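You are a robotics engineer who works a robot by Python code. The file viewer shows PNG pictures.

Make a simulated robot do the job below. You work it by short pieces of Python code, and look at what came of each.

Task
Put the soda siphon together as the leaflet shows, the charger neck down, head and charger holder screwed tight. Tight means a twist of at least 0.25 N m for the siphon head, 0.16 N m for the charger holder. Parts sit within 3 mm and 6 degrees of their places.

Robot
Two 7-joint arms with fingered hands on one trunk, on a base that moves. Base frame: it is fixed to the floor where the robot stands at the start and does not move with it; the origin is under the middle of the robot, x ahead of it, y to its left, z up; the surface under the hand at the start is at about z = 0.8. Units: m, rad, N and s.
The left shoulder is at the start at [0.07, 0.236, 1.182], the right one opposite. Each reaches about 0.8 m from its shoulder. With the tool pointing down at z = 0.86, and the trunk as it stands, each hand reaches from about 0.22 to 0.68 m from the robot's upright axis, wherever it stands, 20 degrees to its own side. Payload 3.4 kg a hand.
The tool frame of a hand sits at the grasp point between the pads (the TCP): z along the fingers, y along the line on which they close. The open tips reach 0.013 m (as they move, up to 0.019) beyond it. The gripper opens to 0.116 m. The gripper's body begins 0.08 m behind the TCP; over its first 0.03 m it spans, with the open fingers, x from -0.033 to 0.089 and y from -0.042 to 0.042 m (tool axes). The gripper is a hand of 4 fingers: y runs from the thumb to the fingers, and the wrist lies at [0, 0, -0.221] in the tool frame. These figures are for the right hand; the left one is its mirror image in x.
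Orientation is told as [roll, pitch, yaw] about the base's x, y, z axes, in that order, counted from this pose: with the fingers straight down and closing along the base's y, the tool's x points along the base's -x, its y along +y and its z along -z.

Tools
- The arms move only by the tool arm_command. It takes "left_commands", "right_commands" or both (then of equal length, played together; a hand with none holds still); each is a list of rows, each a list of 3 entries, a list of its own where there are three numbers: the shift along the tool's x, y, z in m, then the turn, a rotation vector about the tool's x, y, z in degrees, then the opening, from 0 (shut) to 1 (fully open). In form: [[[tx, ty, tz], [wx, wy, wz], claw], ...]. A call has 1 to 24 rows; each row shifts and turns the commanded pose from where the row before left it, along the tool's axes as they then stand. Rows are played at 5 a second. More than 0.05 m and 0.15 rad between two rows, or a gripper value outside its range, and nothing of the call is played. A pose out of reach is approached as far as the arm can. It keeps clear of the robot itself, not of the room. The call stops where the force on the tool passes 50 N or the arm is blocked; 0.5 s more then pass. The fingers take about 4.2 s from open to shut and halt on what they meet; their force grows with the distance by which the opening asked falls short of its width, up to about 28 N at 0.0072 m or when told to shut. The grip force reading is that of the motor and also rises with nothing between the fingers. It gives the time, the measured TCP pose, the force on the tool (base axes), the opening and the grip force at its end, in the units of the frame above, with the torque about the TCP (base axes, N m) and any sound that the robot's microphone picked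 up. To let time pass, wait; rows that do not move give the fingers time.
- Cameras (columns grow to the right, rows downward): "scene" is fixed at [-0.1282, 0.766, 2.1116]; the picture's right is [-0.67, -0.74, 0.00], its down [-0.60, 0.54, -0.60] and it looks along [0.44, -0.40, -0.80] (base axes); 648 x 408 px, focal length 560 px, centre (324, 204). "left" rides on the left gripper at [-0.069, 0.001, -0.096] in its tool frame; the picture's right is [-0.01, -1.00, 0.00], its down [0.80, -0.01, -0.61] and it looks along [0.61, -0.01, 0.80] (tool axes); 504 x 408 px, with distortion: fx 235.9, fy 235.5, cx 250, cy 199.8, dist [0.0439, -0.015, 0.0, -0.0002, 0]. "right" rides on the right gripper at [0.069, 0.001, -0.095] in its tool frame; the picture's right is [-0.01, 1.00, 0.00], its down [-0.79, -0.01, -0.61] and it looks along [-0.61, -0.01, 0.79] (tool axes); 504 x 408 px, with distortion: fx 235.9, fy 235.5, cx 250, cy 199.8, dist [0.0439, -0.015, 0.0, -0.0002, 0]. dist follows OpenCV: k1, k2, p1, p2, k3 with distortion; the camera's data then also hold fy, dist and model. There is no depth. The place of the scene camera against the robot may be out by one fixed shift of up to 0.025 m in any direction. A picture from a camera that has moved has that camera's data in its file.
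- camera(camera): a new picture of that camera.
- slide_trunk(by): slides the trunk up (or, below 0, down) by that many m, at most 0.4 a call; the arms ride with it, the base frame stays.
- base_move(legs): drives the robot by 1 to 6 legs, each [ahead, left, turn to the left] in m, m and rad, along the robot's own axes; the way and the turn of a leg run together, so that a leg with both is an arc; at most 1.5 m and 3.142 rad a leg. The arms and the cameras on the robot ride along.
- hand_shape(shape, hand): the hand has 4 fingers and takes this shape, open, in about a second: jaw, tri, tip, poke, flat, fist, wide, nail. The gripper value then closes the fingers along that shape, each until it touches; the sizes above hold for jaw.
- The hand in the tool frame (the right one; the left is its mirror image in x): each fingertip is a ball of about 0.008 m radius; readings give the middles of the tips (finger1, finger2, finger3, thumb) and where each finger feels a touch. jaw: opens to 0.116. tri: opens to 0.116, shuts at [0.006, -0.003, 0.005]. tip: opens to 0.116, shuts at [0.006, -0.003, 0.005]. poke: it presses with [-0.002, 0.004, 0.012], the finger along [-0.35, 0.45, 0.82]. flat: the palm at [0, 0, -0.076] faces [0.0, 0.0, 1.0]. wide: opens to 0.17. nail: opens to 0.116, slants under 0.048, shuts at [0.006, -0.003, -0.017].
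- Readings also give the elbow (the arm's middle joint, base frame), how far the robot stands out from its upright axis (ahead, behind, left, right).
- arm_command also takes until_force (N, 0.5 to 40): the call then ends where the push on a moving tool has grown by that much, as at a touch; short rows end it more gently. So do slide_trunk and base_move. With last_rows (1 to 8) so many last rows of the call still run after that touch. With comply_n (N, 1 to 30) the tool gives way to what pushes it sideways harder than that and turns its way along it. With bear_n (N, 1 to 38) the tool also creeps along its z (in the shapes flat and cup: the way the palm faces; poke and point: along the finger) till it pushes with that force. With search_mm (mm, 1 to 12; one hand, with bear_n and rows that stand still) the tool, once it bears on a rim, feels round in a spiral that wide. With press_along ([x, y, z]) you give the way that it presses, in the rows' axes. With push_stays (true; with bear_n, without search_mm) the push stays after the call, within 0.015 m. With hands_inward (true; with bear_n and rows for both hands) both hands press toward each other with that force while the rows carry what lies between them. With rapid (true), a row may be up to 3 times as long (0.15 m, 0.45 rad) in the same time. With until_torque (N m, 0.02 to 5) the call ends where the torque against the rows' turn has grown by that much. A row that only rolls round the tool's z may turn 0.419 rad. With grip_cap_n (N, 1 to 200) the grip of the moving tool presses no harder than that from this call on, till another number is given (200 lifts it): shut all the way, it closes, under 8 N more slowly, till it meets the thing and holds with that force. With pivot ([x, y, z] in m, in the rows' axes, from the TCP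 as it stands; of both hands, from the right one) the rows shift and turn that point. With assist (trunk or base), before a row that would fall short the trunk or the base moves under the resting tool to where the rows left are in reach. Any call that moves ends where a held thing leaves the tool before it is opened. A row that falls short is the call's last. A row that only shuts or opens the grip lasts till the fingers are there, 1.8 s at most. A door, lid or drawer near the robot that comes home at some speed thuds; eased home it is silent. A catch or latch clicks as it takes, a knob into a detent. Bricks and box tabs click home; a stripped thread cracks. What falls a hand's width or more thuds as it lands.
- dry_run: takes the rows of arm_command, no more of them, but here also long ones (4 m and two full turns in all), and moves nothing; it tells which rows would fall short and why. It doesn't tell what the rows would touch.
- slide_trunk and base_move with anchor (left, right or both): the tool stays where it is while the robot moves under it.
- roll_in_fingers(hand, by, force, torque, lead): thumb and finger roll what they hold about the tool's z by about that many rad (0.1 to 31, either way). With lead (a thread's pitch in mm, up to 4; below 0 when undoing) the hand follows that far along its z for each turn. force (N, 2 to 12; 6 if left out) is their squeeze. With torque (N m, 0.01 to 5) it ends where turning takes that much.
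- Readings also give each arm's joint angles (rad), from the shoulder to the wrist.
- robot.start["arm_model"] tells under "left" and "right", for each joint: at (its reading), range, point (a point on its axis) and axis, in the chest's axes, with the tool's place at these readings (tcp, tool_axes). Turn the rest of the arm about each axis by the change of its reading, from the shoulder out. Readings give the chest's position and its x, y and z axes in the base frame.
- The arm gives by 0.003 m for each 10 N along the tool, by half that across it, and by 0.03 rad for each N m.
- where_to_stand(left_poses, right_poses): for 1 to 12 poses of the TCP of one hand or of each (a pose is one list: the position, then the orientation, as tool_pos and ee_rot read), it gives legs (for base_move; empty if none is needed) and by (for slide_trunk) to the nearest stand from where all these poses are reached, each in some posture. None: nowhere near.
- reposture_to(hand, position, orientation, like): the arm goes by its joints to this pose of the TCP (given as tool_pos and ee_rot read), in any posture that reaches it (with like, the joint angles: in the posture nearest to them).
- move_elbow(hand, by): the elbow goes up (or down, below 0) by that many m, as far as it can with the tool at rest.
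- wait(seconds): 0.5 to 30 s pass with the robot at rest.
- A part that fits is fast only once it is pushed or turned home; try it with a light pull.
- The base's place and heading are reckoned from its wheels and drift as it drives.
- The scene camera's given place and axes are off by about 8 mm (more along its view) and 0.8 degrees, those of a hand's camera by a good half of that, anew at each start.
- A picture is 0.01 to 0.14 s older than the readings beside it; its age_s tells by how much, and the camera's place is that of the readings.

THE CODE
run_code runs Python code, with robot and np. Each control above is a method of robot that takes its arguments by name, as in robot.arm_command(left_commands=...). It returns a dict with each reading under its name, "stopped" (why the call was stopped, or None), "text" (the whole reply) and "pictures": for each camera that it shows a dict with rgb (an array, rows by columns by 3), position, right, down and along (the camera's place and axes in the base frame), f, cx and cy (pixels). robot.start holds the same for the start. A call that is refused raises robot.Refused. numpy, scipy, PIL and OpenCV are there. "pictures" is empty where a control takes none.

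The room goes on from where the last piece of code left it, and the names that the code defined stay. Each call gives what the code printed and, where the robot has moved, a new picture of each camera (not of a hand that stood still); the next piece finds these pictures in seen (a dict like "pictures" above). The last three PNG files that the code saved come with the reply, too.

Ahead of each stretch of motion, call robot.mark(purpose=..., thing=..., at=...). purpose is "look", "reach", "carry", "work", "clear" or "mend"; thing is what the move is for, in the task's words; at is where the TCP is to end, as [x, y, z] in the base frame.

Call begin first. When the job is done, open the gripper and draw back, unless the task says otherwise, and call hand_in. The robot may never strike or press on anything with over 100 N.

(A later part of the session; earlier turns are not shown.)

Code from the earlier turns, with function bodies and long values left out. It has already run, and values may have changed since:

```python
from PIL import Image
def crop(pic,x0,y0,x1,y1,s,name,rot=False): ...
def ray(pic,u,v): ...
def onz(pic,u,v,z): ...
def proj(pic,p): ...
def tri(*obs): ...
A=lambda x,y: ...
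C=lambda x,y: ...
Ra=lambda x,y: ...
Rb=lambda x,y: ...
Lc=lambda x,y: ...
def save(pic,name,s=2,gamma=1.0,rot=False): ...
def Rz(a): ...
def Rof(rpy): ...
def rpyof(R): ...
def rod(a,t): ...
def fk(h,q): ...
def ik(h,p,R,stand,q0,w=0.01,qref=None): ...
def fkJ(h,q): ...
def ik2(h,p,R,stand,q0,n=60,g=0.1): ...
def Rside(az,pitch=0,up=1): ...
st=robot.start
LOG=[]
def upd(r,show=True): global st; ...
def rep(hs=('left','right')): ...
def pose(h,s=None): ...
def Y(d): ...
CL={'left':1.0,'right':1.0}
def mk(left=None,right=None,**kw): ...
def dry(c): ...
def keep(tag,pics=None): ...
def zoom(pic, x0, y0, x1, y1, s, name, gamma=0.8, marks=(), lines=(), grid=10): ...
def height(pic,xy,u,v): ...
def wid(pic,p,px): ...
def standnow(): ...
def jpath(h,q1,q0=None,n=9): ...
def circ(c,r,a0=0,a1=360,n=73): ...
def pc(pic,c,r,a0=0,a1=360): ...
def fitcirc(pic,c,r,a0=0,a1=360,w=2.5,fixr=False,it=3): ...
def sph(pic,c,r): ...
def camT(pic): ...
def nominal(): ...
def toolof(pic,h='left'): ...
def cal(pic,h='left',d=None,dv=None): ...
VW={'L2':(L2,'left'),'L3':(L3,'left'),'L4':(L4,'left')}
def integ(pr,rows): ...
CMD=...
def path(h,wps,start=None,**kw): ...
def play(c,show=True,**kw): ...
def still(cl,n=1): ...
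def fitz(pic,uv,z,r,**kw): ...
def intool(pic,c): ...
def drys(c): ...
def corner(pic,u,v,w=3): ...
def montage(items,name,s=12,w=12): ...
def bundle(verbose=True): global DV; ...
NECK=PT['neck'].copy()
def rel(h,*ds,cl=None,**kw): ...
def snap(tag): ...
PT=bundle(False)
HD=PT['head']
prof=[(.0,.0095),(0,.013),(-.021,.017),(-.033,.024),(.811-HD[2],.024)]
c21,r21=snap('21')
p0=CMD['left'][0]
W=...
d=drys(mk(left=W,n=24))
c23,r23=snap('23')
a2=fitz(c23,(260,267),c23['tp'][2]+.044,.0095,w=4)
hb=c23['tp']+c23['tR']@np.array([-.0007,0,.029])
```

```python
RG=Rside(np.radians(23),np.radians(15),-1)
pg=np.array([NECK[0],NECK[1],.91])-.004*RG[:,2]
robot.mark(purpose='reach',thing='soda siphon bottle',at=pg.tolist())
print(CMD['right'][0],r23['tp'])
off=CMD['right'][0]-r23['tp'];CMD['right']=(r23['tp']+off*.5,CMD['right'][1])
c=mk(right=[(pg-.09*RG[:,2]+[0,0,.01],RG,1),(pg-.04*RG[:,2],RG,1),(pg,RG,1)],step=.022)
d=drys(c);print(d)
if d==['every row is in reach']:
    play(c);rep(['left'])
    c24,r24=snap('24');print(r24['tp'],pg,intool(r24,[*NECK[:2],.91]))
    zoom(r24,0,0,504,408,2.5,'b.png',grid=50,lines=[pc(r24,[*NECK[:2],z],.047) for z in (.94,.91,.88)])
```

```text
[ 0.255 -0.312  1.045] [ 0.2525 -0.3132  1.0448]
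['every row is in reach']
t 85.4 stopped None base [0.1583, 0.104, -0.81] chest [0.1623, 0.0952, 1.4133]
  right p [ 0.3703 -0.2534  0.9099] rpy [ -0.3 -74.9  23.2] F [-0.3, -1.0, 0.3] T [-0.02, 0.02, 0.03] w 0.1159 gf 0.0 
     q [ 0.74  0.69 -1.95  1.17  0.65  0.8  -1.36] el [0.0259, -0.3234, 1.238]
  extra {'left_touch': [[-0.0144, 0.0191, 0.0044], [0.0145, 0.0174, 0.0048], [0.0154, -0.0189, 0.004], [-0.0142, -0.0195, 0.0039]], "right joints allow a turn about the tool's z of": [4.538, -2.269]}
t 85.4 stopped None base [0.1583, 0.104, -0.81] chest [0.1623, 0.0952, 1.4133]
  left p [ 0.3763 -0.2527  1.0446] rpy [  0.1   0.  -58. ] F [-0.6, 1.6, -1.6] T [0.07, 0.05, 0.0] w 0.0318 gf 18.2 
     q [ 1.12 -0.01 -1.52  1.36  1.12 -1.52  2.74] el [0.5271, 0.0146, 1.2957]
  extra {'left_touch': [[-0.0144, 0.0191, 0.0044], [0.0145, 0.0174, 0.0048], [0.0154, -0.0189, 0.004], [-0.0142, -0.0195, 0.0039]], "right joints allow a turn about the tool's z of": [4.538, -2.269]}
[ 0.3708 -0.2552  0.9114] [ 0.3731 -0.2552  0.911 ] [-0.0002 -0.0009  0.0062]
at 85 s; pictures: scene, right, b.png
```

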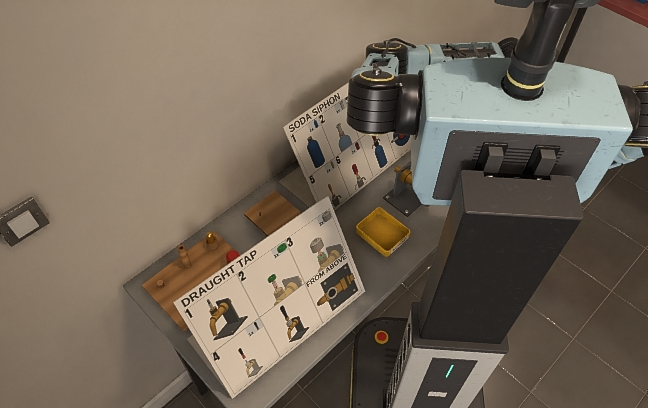

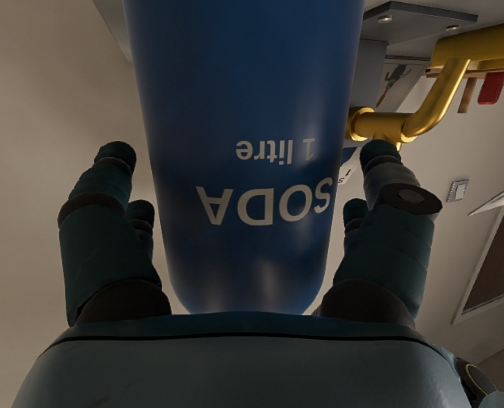

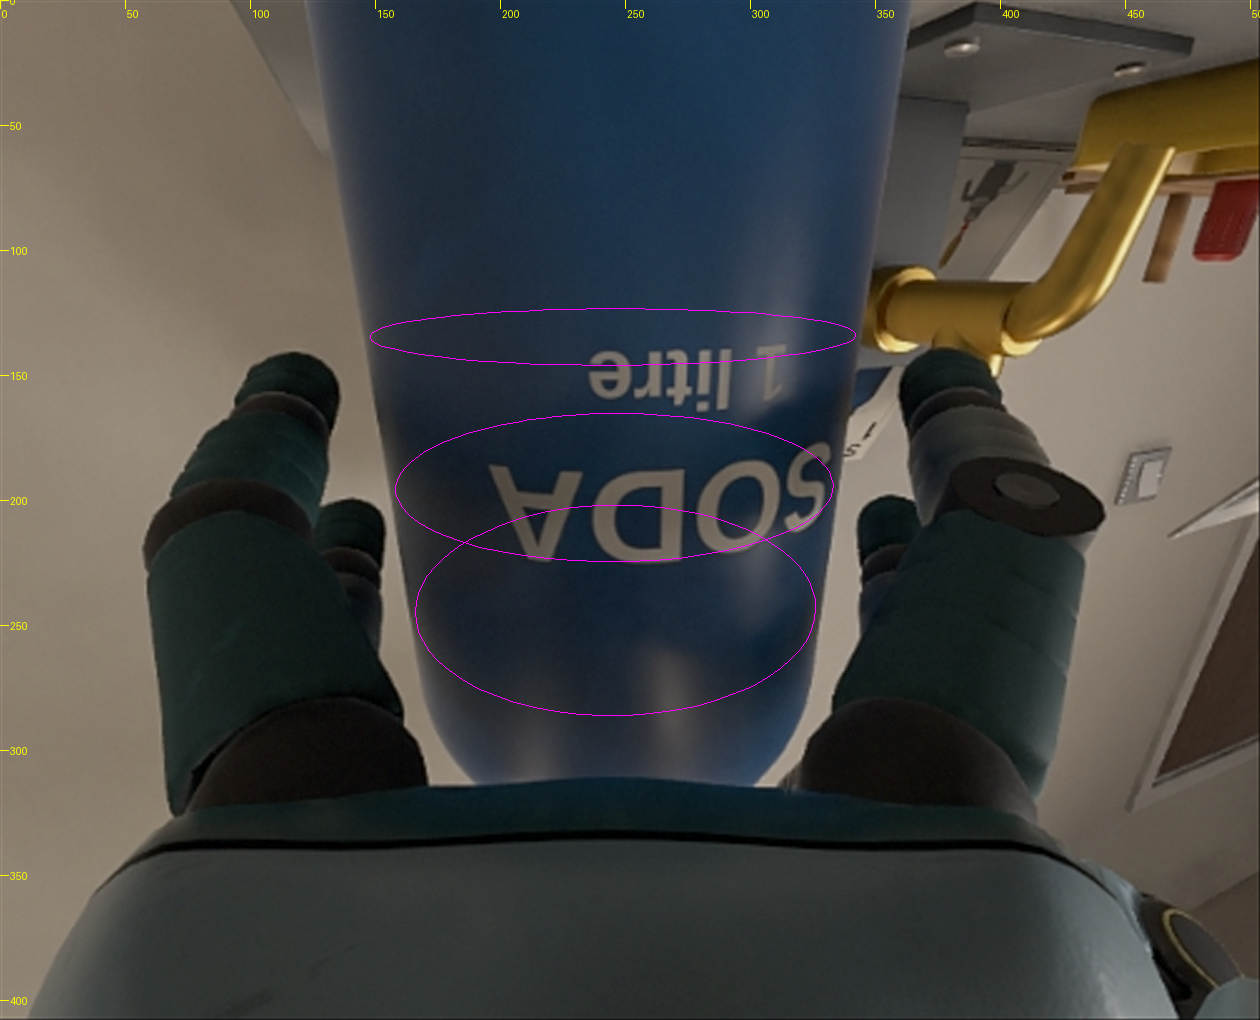

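```python
r=play({'right_commands':[[[0,-.0006,.002],[0,0,0],.92]]+still(0,3)},grip_cap_n=24);rep(['left']);print(st['right_fingertips'])
```

```text
t 87.8 stopped None base [0.1583, 0.104, -0.81] chest [0.162, 0.0961, 1.4101]
  right p [ 0.3741 -0.2543  0.9102] rpy [ -0.3 -74.9  23.4] F [1.7, -2.1, 0.8] T [0.02, -0.05, 0.0] w 0.0871 gf 23.5 
     q [ 0.76  0.68 -1.99  1.17  0.69  0.8  -1.38] el [0.0306, -0.3252, 1.2389]
  extra {'left_mean force': [-0.96, 2.16, -0.83], 'left_touch': [[-0.0148, 0.0191, 0.004], [0.0158, 0.018, 0.0048], [0.0151, -0.0183, 0.0036], [-0.0144, -0.0198, 0.004]], 'right_mean force': [1.35, -1.94, 0.49], 'right_touch': [[0.0192, 0.0467, 0.0023], [-0.0194, 0.0475, 0.0033], [-0.0193, -0.0462, 0.0049], [0.0194, -0.0463, 0.0032]], "right joints allow a turn about the tool's z of": [4.538, -2.269]}
t 87.8 stopped None base [0.1583, 0.104, -0.81] chest [0.162, 0.0961, 1.4101]
  left p [ 0.3764 -0.2527  1.0446] rpy [  0.1  -0.1 -58. ] F [-1.8, 1.9, -0.4] T [0.05, 0.06, 0.0] w 0.0318 gf 18.1 
     q [ 1.12 -0.01 -1.52  1.37  1.12 -1.52  2.74] el [0.5295, 0.0126, 1.2939]
  extra {'left_mean force': [-0.96, 2.16, -0.83], 'left_touch': [[-0.0148, 0.0191, 0.004], [0.0158, 0.018, 0.0048], [0.0151, -0.0183, 0.0036], [-0.0144, -0.0198, 0.004]], 'right_mean force': [1.35, -1.94, 0.49], 'right_touch': [[0.0192, 0.0467, 0.0023], [-0.0194, 0.0475, 0.0033], [-0.0193, -0.0462, 0.0049], [0.0194, -0.0463, 0.0032]], "right joints allow a turn about the tool's z of": [4.538, -2.269]}
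[[0.0184, 0.052, 0.005], [-0.0195, 0.0519, 0.0051], [-0.0198, -0.0512, 0.0048], [0.0183, -0.0507, 0.005]]
at 88 s; pictures: scene, right
```

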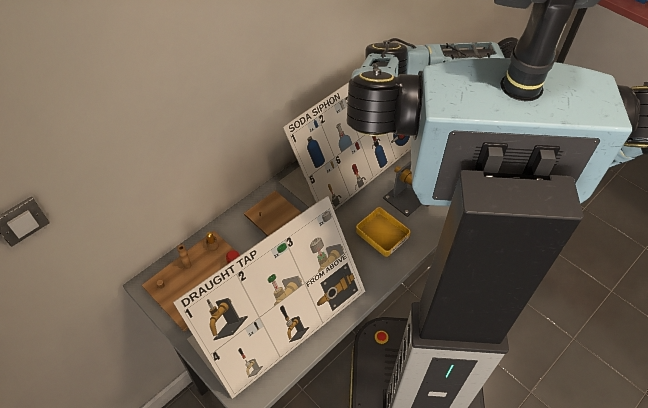

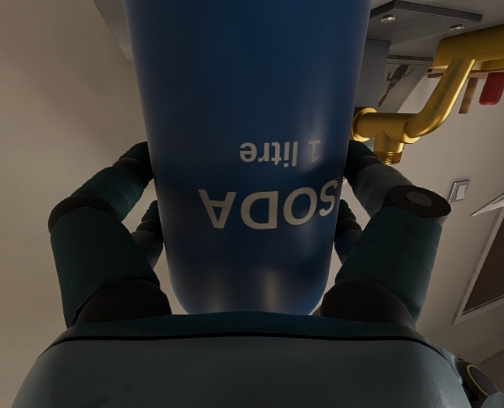

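```python
robot.mark(purpose='work',thing='siphon head',at=[0.376,-0.2525,1.04])
def turnrows(deg,step,cl=0):
    n=int(np.ceil(abs(deg)/step));return [[[0,0,0],[0,0,deg/n],cl] for _ in range(n)]
rows=[[[.0004,0,0],[0,0,0],0]]+still(0,1)+turnrows(160,10)
r=play({'left_commands':rows},bear_n=4,until_torque=.25);rep(['right']);print([l for l in r['text'].split('\n') if not l.startswith(('left_','right_','chest'))])
```

```text
t 92.1 stopped None base [0.1583, 0.104, -0.81] chest [0.1622, 0.0961, 1.4101]
  left p [ 0.3773 -0.2533  1.0439] rpy [ -0.2   0.1 142.2] F [-0.1, 0.4, 1.2] T [0.01, 0.0, 0.05] w 0.0321 gf 17.7 
     q [ 1.25 -0.01 -1.68  1.36  1.27 -1.41 -0.01] el [0.5348, 0.0026, 1.323]
  extra {'left_touch': [[-0.015, 0.019, 0.0042], [0.0149, 0.0178, 0.0045], [0.0153, -0.0182, 0.0037], [-0.0161, -0.0186, 0.004]], 'right_touch': [[0.0196, 0.0466, 0.0027], [-0.0189, 0.0475, 0.0029], [-0.019, -0.0469, 0.0055], [0.0188, -0.046, 0.0033]], "left joints allow a turn about the tool's z of": [2.967, -3.142]}
t 92.1 stopped None base [0.1583, 0.104, -0.81] chest [0.1622, 0.0961, 1.4101]
  right p [ 0.374  -0.254   0.9101] rpy [ -0.9 -75.1  23.7] F [0.7, -0.8, 0.6] T [-0.05, -0.06, -0.04] w 0.0871 gf 23.9 
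     q [ 0.76  0.68 -1.99  1.17  0.69  0.8  -1.38] el [0.0323, -0.3255, 1.2378]
  extra {'left_touch': [[-0.015, 0.019, 0.0042], [0.0149, 0.0178, 0.0045], [0.0153, -0.0182, 0.0037], [-0.0161, -0.0186, 0.004]], 'right_touch': [[0.0196, 0.0466, 0.0027], [-0.0189, 0.0475, 0.0029], [-0.019, -0.0469, 0.0055], [0.0188, -0.046, 0.0033]], "left joints allow a turn about the tool's z of": [2.967, -3.142]}
['clock: 92.1', "left joints allow a turn about the tool's z of: [2.967, -3.142]", 'trunk travel left (down, up): [-0.919, 0.021]', 'robot x, y, heading: [0.1583, 0.104, -0.81]', 'stands out: [0.466, 0.263, 0.288, 0.461]']
at 92 s; pictures: scene, left
```

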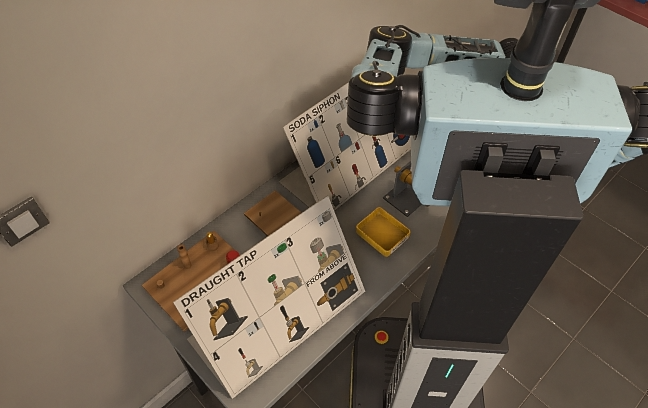

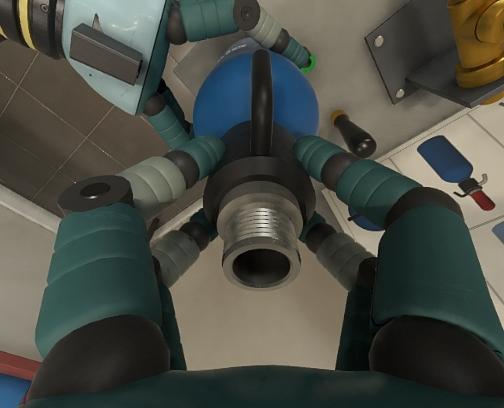

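```python
def extra(r): print([l for l in r['text'].split('\n') if not l.startswith(('left_','right_','chest','clock','trunk','robot x','stands'))])
print(cal(seen['left'])['tp'])
r=play({'left_commands':turnrows(160,10)},bear_n=4,until_torque=.25);print(r['right_wrist_torque']);extra(r)
c25,r25=snap('25');print(c25['tp'])
a2=fitz(c25,(260,267),c25['tp'][2]+.044,.0095,w=4);print(a2[0],intool(c25,a2[0]))
```

```text
[ 0.3767 -0.2521  1.0453]
t 95.9 stopped None base [0.1583, 0.104, -0.81] chest [0.1618, 0.0966, 1.4102]
  left p [ 0.3768 -0.2526  1.0437] rpy [  0.2   0.1 -18. ] F [-0.9, 1.3, 4.4] T [-0.03, 0.02, 0.1] w 0.0321 gf 17.8 
     q [ 1.33 -0.03 -1.77  1.36  1.37 -1.34 -2.79] el [0.5355, -0.0038, 1.3402]
  extra {'left_touch': [[-0.0146, 0.019, 0.0041], [0.015, 0.018, 0.0037], [0.0153, -0.0178, 0.0043], [-0.0163, -0.0191, 0.0043]], 'right_touch': [[0.0196, 0.0463, 0.0017], [-0.0198, 0.0474, 0.0034], [-0.019, -0.0471, 0.0055], [0.0181, -0.0461, 0.0038]], "left joints allow a turn about the tool's z of": [0.175, -6.109]}
[-0.09, -0.09, 0.0]
["left joints allow a turn about the tool's z of: [0.175, -6.109]"]
[ 0.3772 -0.2522  1.0451]
[ 0.3786 -0.2526  1.0894] [-0.0013  0.0002 -0.0444]
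at 96 s; pictures: scene, left
```

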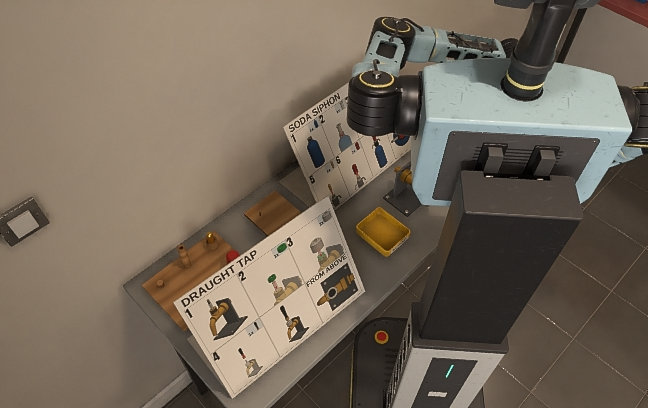

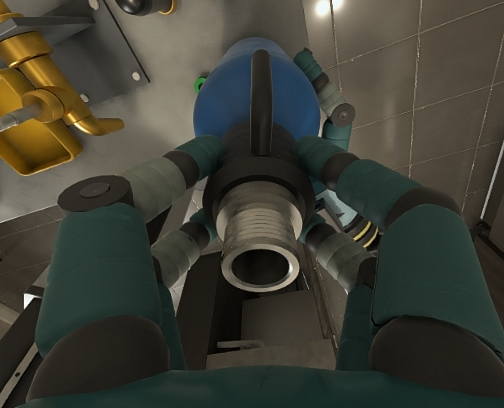

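```python
def bwidth(pic,rows=range(88,125)):
    a=pic['rgb'].astype(float);b=(a[...,2]-a[...,0])/(a[...,2]+a[...,0]+10);out=[]
    for v in rows:
        l=b[v];u=np.arange(len(l));g=np.diff(l)
        i=185+np.argmax(g[185:215]);j=300+np.argmin(g[300:330])
        wl=np.maximum(g[i-2:i+3],0);wr=np.maximum(-g[j-2:j+3],0)
        out.append((wl@u[i-2:i+3]/wl.sum()+.5,wr@u[j-2:j+3]/wr.sum()+.5))
    return np.array(out)
mid=LOG[-2]['pictures'].get('left')
for n,pic in (('22',VW['L22'][0]),('23',VW['L23'][0]),('mid',mid),('25',VW['L25'][0])):
    if pic is None: continue
    o=bwidth(pic);c=cal(pic);print(n,c['tp'],(o[:,1]-o[:,0]).round(1)[::3],o.mean(1).round(1)[::9])
    a2=fitz(c,(260,267),c['tp'][2]+.044,.0095,w=4);print('   ',a2[1],intool(c,a2[0]))
ims=[]
for v in ('L23','L25'):
    zoom(VW[v][0],180,30,340,300,5,'/tmp/t.png',gamma=.7);ims.append(np.array(Image.open('/tmp/t.png')))
Image.fromarray(np.hstack(ims)).save('a.png')
```

```text
22 [ 0.3764 -0.2537  1.0864] [100.  101.7 102.9 103.8 104.3 104.7 104.9 104.7 104.3 103.  102.  100.8
  99. ] [255.5 255.1 254.9 254.9 254.9]
    [259.8863 267.3041] [-0.0007  0.0002 -0.0437]
23 [ 0.3766 -0.2532  1.0454] [110.7 113.7 116.  118.4 119.9 121.2 122.7 123.2 123.9 124.5 124.7 124.2
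 123.6] [256.1 255.9 256.  256.  256. ]
    [260.1522 266.8319] [-0.0015  0.0001 -0.0442]
25 [ 0.3772 -0.2522  1.0451] [115.7 117.4 118.6 119.2 121.7 122.6 123.9 124.3 125.4 125.8 125.9 125.7
 125.3] [256.5 256.3 256.6 256.6 256.3]
    [259.7975 267.7072] [-0.0013  0.0002 -0.0444]
at 96 s; pictures: t.png, a.png
```

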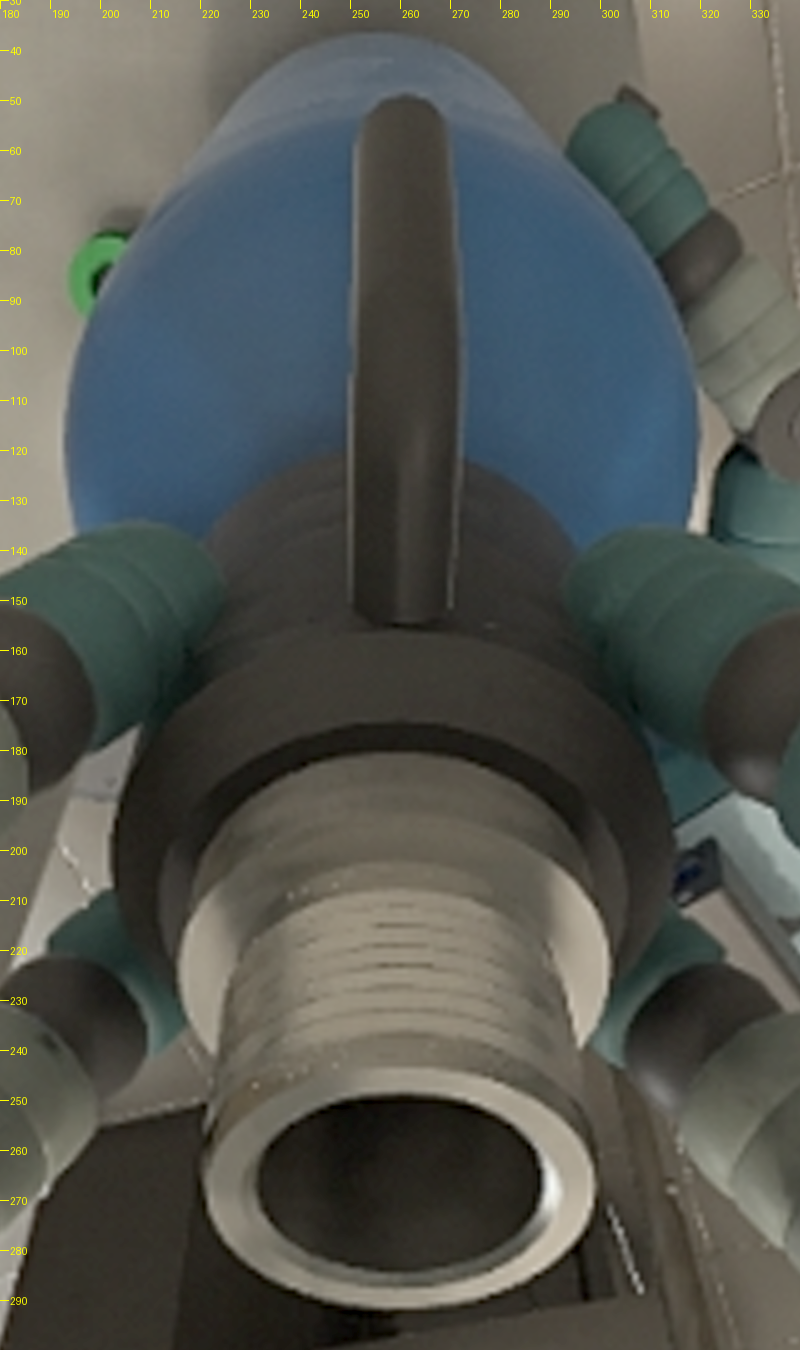

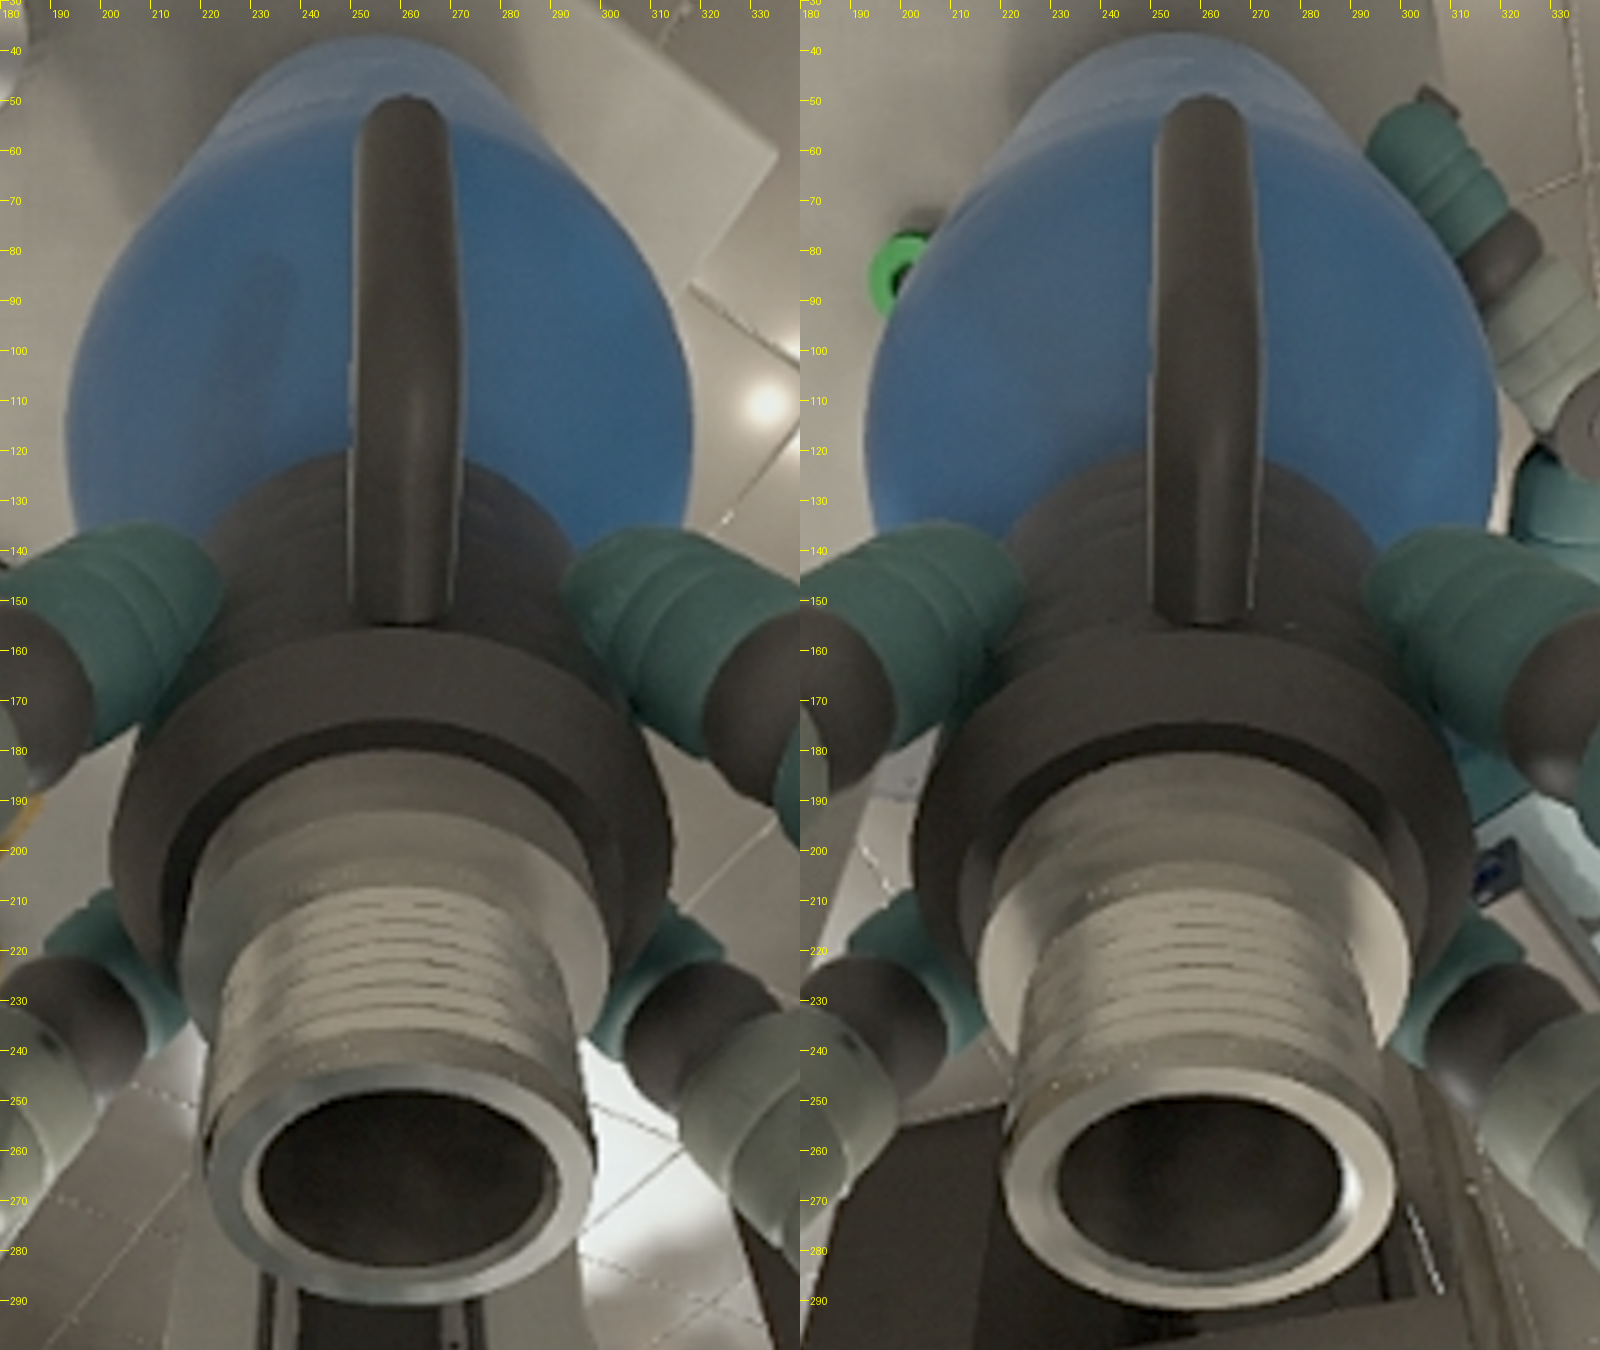

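```python
def regrip(back,lift,op,dz=0):
    rows=still(op,1)
    if lift: rows+=[[[0,0,-lift*.6],[0,0,0],op],[[0,0,-lift*.4],[0,0,0],op]]
    rows+=[[[0,0,0],[0,0,-10],op]]+turnrows(-(back-20),23,op)+[[[0,0,0],[0,0,-10],op]]
    if lift: rows+=[[[0,0,lift*.2],[0,0,0],op],[[0,0,lift*.5],[0,0,0],op],[[0,0,lift*.3+dz],[0,0,0],op]]
    return rows
robot.mark(purpose='work',thing='siphon head',at=[0.3765,-0.2525,1.04])
r=play({'left_commands':regrip(270,.032,.45,-.001)});extra(r)
c26,r26=snap('26');print(c26['tp'])
a2=fitz(c26,(260,267),c26['tp'][2]+.044,.0095,w=5);print(a2[0],intool(c26,a2[0]))
```

```text
t 101.0 stopped None base [0.1583, 0.104, -0.81] chest [0.1621, 0.0962, 1.4096]
  left p [ 0.377  -0.2521  1.0435] rpy [  -0.3    0.3 -107.8] F [0.0, 0.1, 0.1] T [0.04, -0.02, 0.0] w 0.0526 gf 0.1 
     q [ 1.04 -0.01 -1.44  1.36  1.03 -1.58  1.83] el [0.5183, 0.0185, 1.2756]
  extra {'right_touch': [[0.0187, 0.0479, 0.0017], [-0.0189, 0.0462, 0.0025], [-0.0189, -0.0471, 0.0049], [0.0195, -0.0459, 0.0036]], "left joints allow a turn about the tool's z of": [4.887, -1.396]}
["left joints allow a turn about the tool's z of: [4.887, -1.396]"]
[ 0.3763 -0.2522  1.0427]
[ 0.3763 -0.2536  1.0873] [-0.0012  0.0003 -0.0447]
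at 101 s; pictures: scene, left
```

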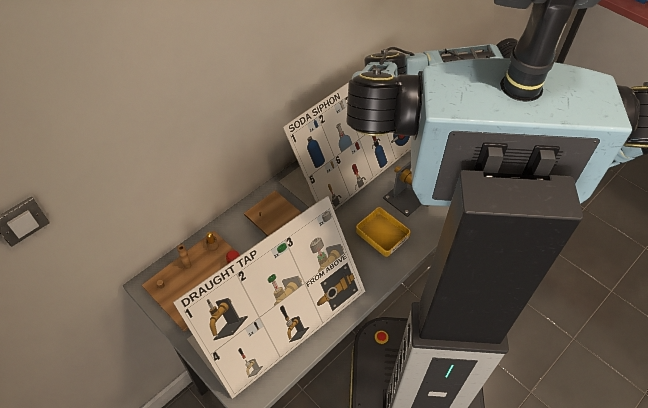

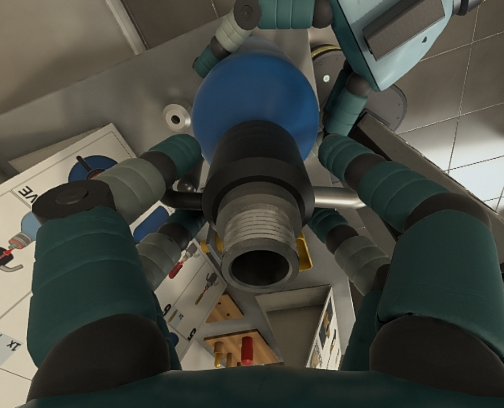

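```python
r=play({'left_commands':still(0,2)},show=False,grip_cap_n=18);print(r['left_grip_force'],r['left_wrist_torque'],r['left_mean force'])
for k in range(2):
    r=play({'left_commands':turnrows(135,8)},bear_n=3,until_torque=.28);print(r['right_wrist_torque']);extra(r)
    if r['stopped'] or r['left_wrist_torque'][2]>.15: break
c27,r27=snap('27');print(c27['tp'])
a2=fitz(c27,(260,267),c27['tp'][2]+.044,.0095,w=5);print(a2[0],intool(c27,a2[0]));o=bwidth(c27);print((o[:,1]-o[:,0]).round(1)[::3])
```

```text
12.7 [0.0, -0.08, 0.05] [0.42, -0.12, 0.12]
t 107.1 stopped None base [0.1583, 0.104, -0.81] chest [0.1616, 0.0963, 1.4096]
  left p [ 0.3767 -0.2525  1.0418] rpy [  0.2   0.1 116.9] F [0.5, -3.8, 2.0] T [-0.1, -0.04, 0.02] w 0.0324 gf 18.1 
     q [ 1.2   0.   -1.62  1.37  1.21 -1.45 -0.46] el [0.5311, 0.0073, 1.3092]
  extra {'left_touch': [[-0.0152, 0.0197, 0.0054], [0.0155, 0.0178, 0.0042], [0.015, -0.0174, 0.0044], [-0.0165, -0.0189, 0.0043]], 'right_touch': [[0.0192, 0.0464, 0.0018], [-0.0188, 0.0464, 0.0024], [-0.0192, -0.0477, 0.005], [0.0181, -0.0466, 0.0047]], "left joints allow a turn about the tool's z of": [2.443, -3.84]}
[-0.18, -0.1, -0.01]
["left joints allow a turn about the tool's z of: [2.443, -3.84]"]
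t 111.1 stopped None base [0.1583, 0.104, -0.81] chest [0.1618, 0.0962, 1.4096]
  left p [ 0.3767 -0.2518  1.0414] rpy [  0.    0.3 -17.9] F [-0.8, -2.7, 1.3] T [-0.05, 0.05, 0.03] w 0.0323 gf 18.3 
     q [ 1.29 -0.01 -1.73  1.37  1.33 -1.36 -2.79] el [0.5375, 0.0018, 1.33]
  extra {'left_touch': [[-0.0161, 0.0179, 0.0057], [0.0149, 0.0182, 0.0052], [0.0157, -0.018, 0.0051], [-0.016, -0.0188, 0.004]], 'right_touch': [[0.0191, 0.0473, 0.0021], [-0.0195, 0.0473, 0.0026], [-0.0187, -0.0462, 0.0045], [0.0194, -0.0461, 0.0043]], "left joints allow a turn about the tool's z of": [0.175, -6.109]}
[-0.09, -0.06, -0.03]
["left joints allow a turn about the tool's z of: [0.175, -6.109]"]
[ 0.3759 -0.2525  1.0422]
[ 0.3772 -0.2531  1.0869] [-0.0012 -0.0002 -0.0447]
[116.9 118.6 120.1 120.4 122.1 123.9 124.6 125.6 126.4 126.7 126.8 126.6
 126.4]
at 111 s; pictures: scene, left
```

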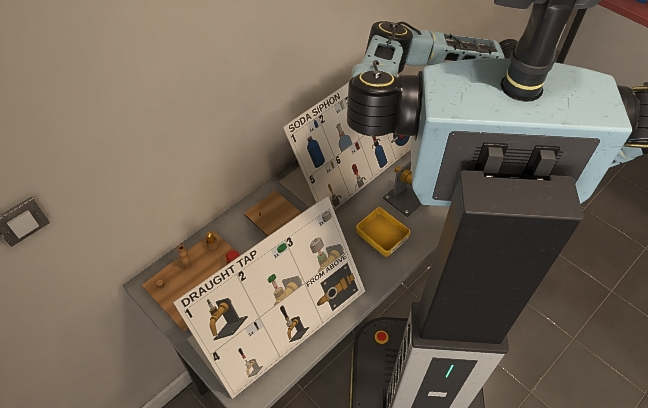

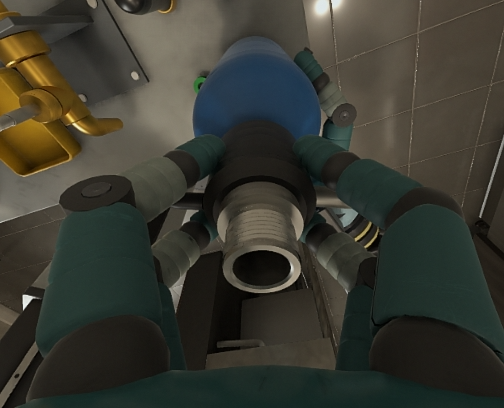

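```python
def headstroke(tag,shift=(0,0,0)):
    rows=regrip(270,.032,.45,0);d=pose('left')[1].T@np.array(shift);rows[1][0]=(np.array(rows[1][0])+d).tolist()
    r=play({'left_commands':rows+still(0,2)},show=False,grip_cap_n=18);print(r['stopped'],r['left_grip_width'],r['left_grip_force'],r['left_wrist_torque'],r.get('left_mean force'),r.get('left_touch'))
    if r['stopped'] or not .029<r['left_grip_width']<.036: return r
    for k in range(2):
        r=play({'left_commands':turnrows(135,8)},bear_n=3,until_torque=.28);print(r['right_wrist_torque']);extra(r)
        if r['stopped'] or r['left_wrist_torque'][2]>.15: break
    c,_=snap(tag);print(c['tp'])
    a2=fitz(c,(260,267),c['tp'][2]+.044,.0095,w=5);print(a2[0],intool(c,a2[0]));o=bwidth(c);print((o[:,1]-o[:,0]).round(1)[::3])
    return r
r=headstroke('28',(0,-.0005,0))
```

```text
None 0.0327 12.7 [0.04, -0.04, 0.0] [0.89, -0.77, 0.11] [[-0.0148, 0.0194, 0.0047], [0.0157, 0.0195, 0.005], [0.0159, -0.0182, 0.0056], [-0.0158, -0.0188, 0.0054]]
resync left [-0.0002 -0.0003 -0.0064] None
t 121.9 stopped None base [0.1583, 0.104, -0.81] chest [0.162, 0.0963, 1.4106]
  left p [ 0.3757 -0.2529  1.0391] rpy [  0.    0.1 117. ] F [1.2, -1.6, 1.6] T [-0.05, -0.06, 0.04] w 0.0326 gf 18.0 
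     q [ 1.14 -0.01 -1.56  1.36  1.14 -1.5  -0.48] el [0.5268, 0.0116, 1.2953]
  extra {'left_touch': [[-0.0161, 0.0192, 0.0047], [0.0162, 0.0189, 0.0051], [0.0169, -0.0179, 0.0051], [-0.016, -0.0194, 0.0036]], 'right_touch': [[0.0185, 0.0467, 0.0014], [-0.0194, 0.0472, 0.0029], [-0.0195, -0.0469, 0.0048], [0.0193, -0.0456, 0.003]], "left joints allow a turn about the tool's z of": [2.443, -3.84]}
[-0.07, -0.08, -0.06]
["left joints allow a turn about the tool's z of: [2.443, -3.84]"]
t 125.9 stopped None base [0.1583, 0.104, -0.81] chest [0.161, 0.0962, 1.4102]
  left p [ 0.3764 -0.2524  1.0383] rpy [ -0.1   0.1 -17.9] F [-1.1, -2.2, 0.6] T [0.0, 0.01, 0.04] w 0.0332 gf 17.9 
     q [ 1.26 -0.01 -1.7   1.36  1.29 -1.39 -2.8 ] el [0.5325, 0.0042, 1.3242]
  extra {'left_touch': [[-0.0161, 0.0192, 0.0051], [0.0163, 0.0176, 0.0046], [0.0164, -0.0184, 0.0045], [-0.0163, -0.0192, 0.0033]], 'right_touch': [[0.0187, 0.0472, 0.0009], [-0.0195, 0.0472, 0.0019], [-0.0193, -0.0464, 0.0052], [0.0187, -0.0464, 0.0038]], "left joints allow a turn about the tool's z of": [0.175, -6.109]}
[-0.08, -0.12, 0.01]
["left joints allow a turn about the tool's z of: [0.175, -6.109]"]
[ 0.378  -0.2515  1.0378]
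[ 0.3792 -0.2519  1.0835] [-0.0013 -0.0001 -0.0457]
[117.2 118.  120.7 121.1 122.7 124.5 125.5 127.  127.7 128.6 128.7 134.6
 127.9]
at 126 s; pictures: scene
```

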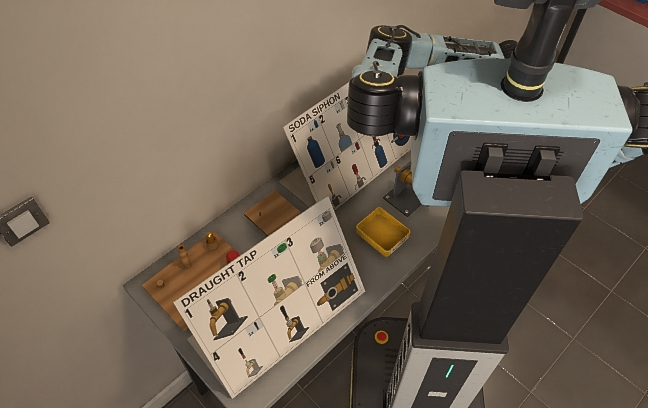

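```python
r=headstroke('29',(0,-.0003,.001))
```

```text
None 0.0331 12.8 [-0.02, 0.02, -0.02] [0.2, -0.15, 0.08] [[-0.0161, 0.0186, 0.0047], [0.0148, 0.0185, 0.0055], [0.015, -0.0196, 0.0048], [-0.0168, -0.0195, 0.005]]
t 136.3 stopped None base [0.1583, 0.104, -0.81] chest [0.1605, 0.0967, 1.4103]
  left p [ 0.3763 -0.2529  1.037 ] rpy [  0.1   0.1 117. ] F [-0.4, -0.1, 3.6] T [-0.03, -0.01, 0.03] w 0.0331 gf 18.2 
     q [ 1.09 -0.01 -1.5   1.36  1.08 -1.53 -0.5 ] el [0.5237, 0.0178, 1.2839]
  extra {'left_touch': [[-0.0159, 0.0189, 0.0057], [0.015, 0.0195, 0.0043], [0.0157, -0.0199, 0.0043], [-0.0158, -0.0189, 0.0037]], 'right_touch': [[0.0191, 0.0463, 0.0017], [-0.0194, 0.047, 0.0031], [-0.0205, -0.0474, 0.0043], [0.0189, -0.0457, 0.0038]], "left joints allow a turn about the tool's z of": [2.443, -3.84]}
[-0.06, -0.07, -0.02]
["left joints allow a turn about the tool's z of: [2.443, -3.84]"]
resync left [ 0.0011 -0.     -0.0035] stopped in row 17 (left hand): the torque grew by the amount asked; the commanded pose is now the measured one
t 140.4 stopped stopped in row 17 (left hand): the torque grew by the amount asked; the commanded pose is now the measured one base [0.1583, 0.104, -0.81] chest [0.1613, 0.0965, 1.4111]
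  left p [ 0.3768 -0.2532  1.0366] rpy [  0.2   0.2 -12.2] F [-1.0, -0.5, 0.1] T [0.0, -0.01, -0.07] w 0.0326 gf 17.9 
     q [ 1.23 -0.01 -1.66  1.35  1.25 -1.42 -2.71] el [0.5335, 0.0032, 1.3157]
  extra {'left_touch': [[-0.0156, 0.0175, 0.0045], [0.015, 0.0196, 0.0048], [0.0155, -0.0193, 0.0052], [-0.0164, -0.0189, 0.0045]], 'right_touch': [[0.0184, 0.0471, 0.0017], [-0.0188, 0.0468, 0.0028], [-0.0185, -0.0468, 0.0052], [0.0191, -0.0457, 0.0045]], "left joints allow a turn about the tool's z of": [0.175, -5.934], 'stopped in row 17 (left hand)': 'the torque grew by the amount asked; the commanded pose is now the measured one'}
[-0.01, -0.05, 0.01]
["left joints allow a turn about the tool's z of: [0.175, -5.934]", 'stopped in row 17 (left hand): the torque grew by the amount asked; the commanded pose is now the measured one']
[ 0.3783 -0.2533  1.0373]
[ 0.3788 -0.2536  1.0825] [-0.0005  0.     -0.0451]
[120.3 118.4 118.8 120.9 121.7 125.  125.3 126.8 127.2 128.5 128.6 128.5
 128.8]
at 140 s; pictures: scene, left
```

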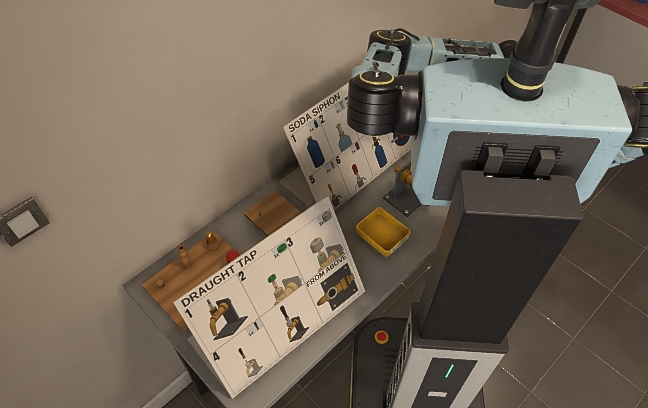

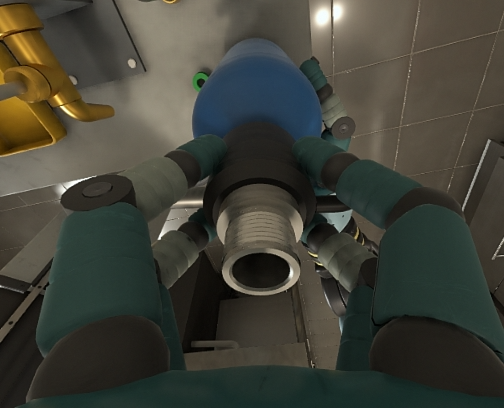

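```python
def snug(target,step=1.2,maxn=8,guard=.3):
    for i in range(maxn):
        r=play({'left_commands':turnrows(step,step/2)},show=False,until_torque=guard)
        tl,tr=r['left_wrist_torque'][2],r['right_wrist_torque'][2]
        print(i,r['stopped'],np.degrees(r['left_ee_rot'][2]).round(1),'T',tl,tr,r['left_ft_force'],r['left_joint angles'][6]);extra(r)
        if r['stopped'] or tl>=target: break
    return r
r=snug(.34)
```

```text
0 None -13.1 T 0.09 -0.06 [0.1, 1.1, 1.5] -2.73
["left joints allow a turn about the tool's z of: [0.175, -5.934]"]
1 None -13.9 T 0.23 -0.14 [2.6, 0.4, 2.4] -2.744
["left joints allow a turn about the tool's z of: [0.175, -5.934]"]
2 None -15.3 T 0.36 -0.22 [1.0, 1.5, 1.4] -2.765
["left joints allow a turn about the tool's z of: [0.175, -5.934]"]
at 143 s; pictures: scene, left
```

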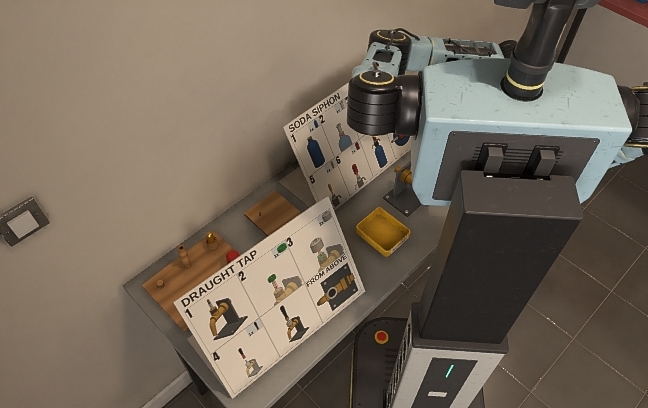

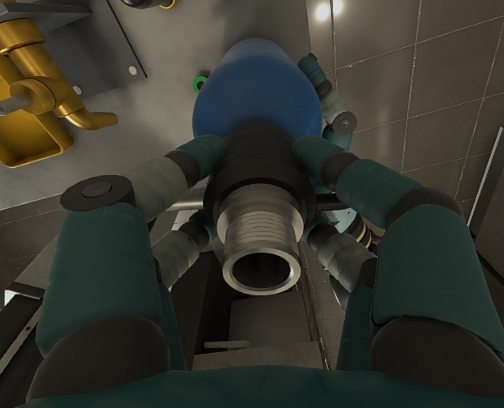

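```python
robot.mark(purpose='clear',thing='siphon head',at=[0.385,-0.245,1.135])
CMD['left']=(pose('left')[0],CMD['left'][1])
rows=still(.45,1);CL['left']=.45;s=CMD['left']
rows+=path('left',[(s[0]+[0,0,.035],None,.45),(s[0]+[0,0,.07],Y(-5),.45),(s[0]+[.008,.008,.098],Y(10),.4)],step=.025)
r=play({'left_commands':rows});rep(['right'])
c30,r30=snap('30');print(c30['tp'])
SK=np.array([.377,-.2533,1.082]);a=fitcirc(c30,SK,.0095);b=fitz(c30,a[2],SK[2],.0095);print(a,b)
u,w=a[2];zoom(c30,int(u)-70,int(w)-70,int(u)+70,int(w)+40,8,'a.png',gamma=.7,lines=[pc(c30,a[0]+[0,0,z],r) for z,r in prof])
CH=PT['chg'];print(CH)
W=[((.50,-.11,1.15),Y(75),.33),((.645,.15,1.14),Y(165),.33),((.675,.36,1.07),Y(230),.33),((.695,.46,.93),Y(272),.33)]
for sub in (W[:2],):
    c=mk(left=sub,rstep=.145);print(len(c['left_commands']),drys(c))
print(drys(mk(left=W+[((.698,.464,.862),Y(272),.33)],n=24)))
```

```text
t 145.4 stopped None base [0.1583, 0.104, -0.81] chest [0.1613, 0.0964, 1.4112]
  left p [ 0.3854 -0.2454  1.1356] rpy [-0.2  0.1 10. ] F [-0.3, 0.6, -0.3] T [0.0, 0.03, -0.01] w 0.0456 gf 0.1 
     q [ 1.34  0.07 -1.5   1.54  1.33 -1.62 -2.27] el [0.5599, 0.0125, 1.3482]
  extra {'right_touch': [[0.0197, 0.0475, 0.0019], [-0.019, 0.0461, 0.0018], [-0.0187, -0.047, 0.0051], [0.0189, -0.046, 0.0036]], "left joints allow a turn about the tool's z of": [0.698, -5.411]}
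t 145.4 stopped None base [0.1583, 0.104, -0.81] chest [0.1613, 0.0964, 1.4112]
  right p [ 0.374  -0.2551  0.9117] rpy [ -1.1 -75.1  23.5] F [-0.4, -0.1, 0.8] T [-0.07, -0.05, -0.08] w 0.0876 gf 23.8 
     q [ 0.76  0.69 -1.98  1.18  0.7   0.8  -1.39] el [0.033, -0.3281, 1.2365]
  extra {'right_touch': [[0.0197, 0.0475, 0.0019], [-0.019, 0.0461, 0.0018], [-0.0187, -0.047, 0.0051], [0.0189, -0.046, 0.0036]], "left joints allow a turn about the tool's z of": [0.698, -5.411]}
[ 0.3853 -0.243   1.1353]
(array([ 0.3765, -0.2521,  1.082 ]), np.float64(0.010116092591600952), array([265.9188, 159.3796]), np.float64(0.0001324716984619492)) (array([ 0.3807, -0.2506,  1.0901]), array([265.8659, 159.3   ]), np.float64(0.0001365669171271046))
[0.6992 0.4453 0.8655]
20 ['every row is in reach']
['every row is in reach']
at 145 s; pictures: scene, left, a.png
```

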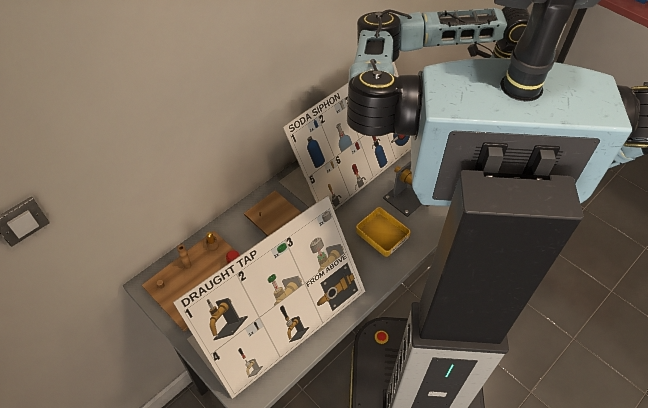

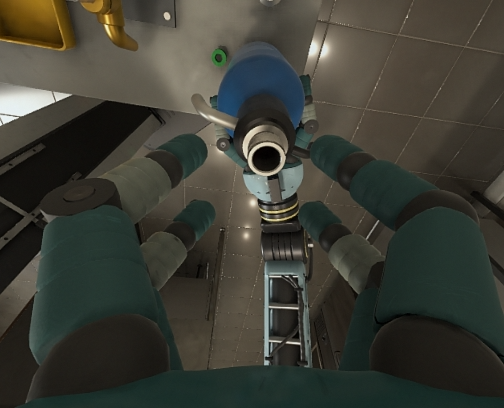

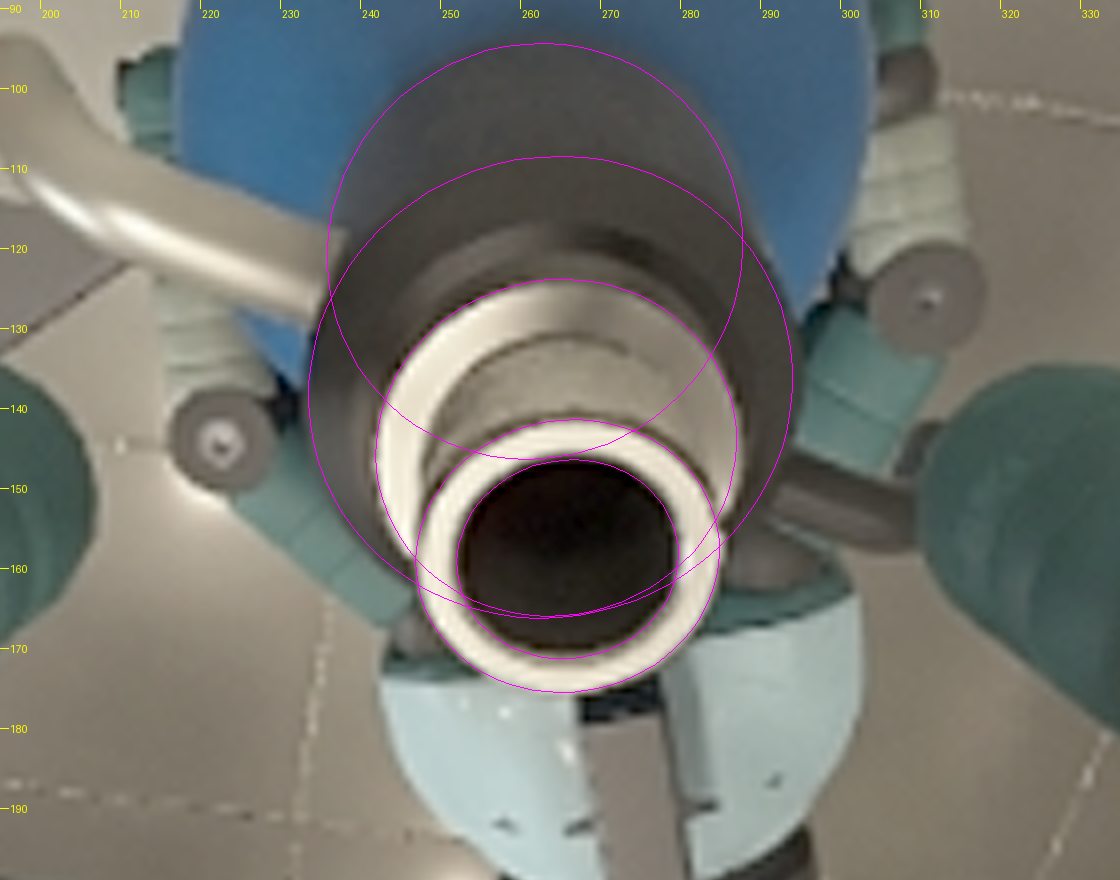

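```python
robot.mark(purpose='reach',thing='charger',at=[0.6985,0.464,0.862])
W=[((.50,-.11,1.15),Y(75),.33),((.645,.15,1.14),Y(170),.33),((.675,.36,1.07),Y(240),.33),((.694,.455,.98),Y(270),.33),((.697,.463,.925),Y(272),.33)]
c=mk(left=W,rstep=.145,step=.04);print(len(c['left_commands']));play(c)
c31,r31=snap('31');print(c31['tp'])
u,w=proj(c31,CH);zoom(c31,int(u)-45,int(w)-55,int(u)+45,int(w)+30,10,'a.png',gamma=.7,lines=[sph(c31,CH,.009),pc(c31,[*CH[:2],.837],.015)])
```

```text
34
t 154.3 stopped None base [0.1583, 0.104, -0.81] chest [0.1622, 0.0988, 1.4104]
  left p [0.6988 0.4629 0.9223] rpy [  0.   -0.2 -88.3] F [-0.2, -0.3, -0.5] T [0.03, 0.0, -0.02] w 0.0382 gf 0.1 
     q [ 1.33  1.83 -2.47  1.36  2.11 -0.52  0.02] el [0.5325, 0.4371, 1.4033]
  extra {'right_touch': [[0.0192, 0.0469, 0.0023], [-0.0191, 0.048, 0.0033], [-0.0191, -0.0473, 0.0047], [0.0186, -0.0462, 0.0035]], "left joints allow a turn about the tool's z of": [3.142, -3.142]}
[0.6978 0.4627 0.9223]
at 154 s; pictures: scene, left, a.png
```

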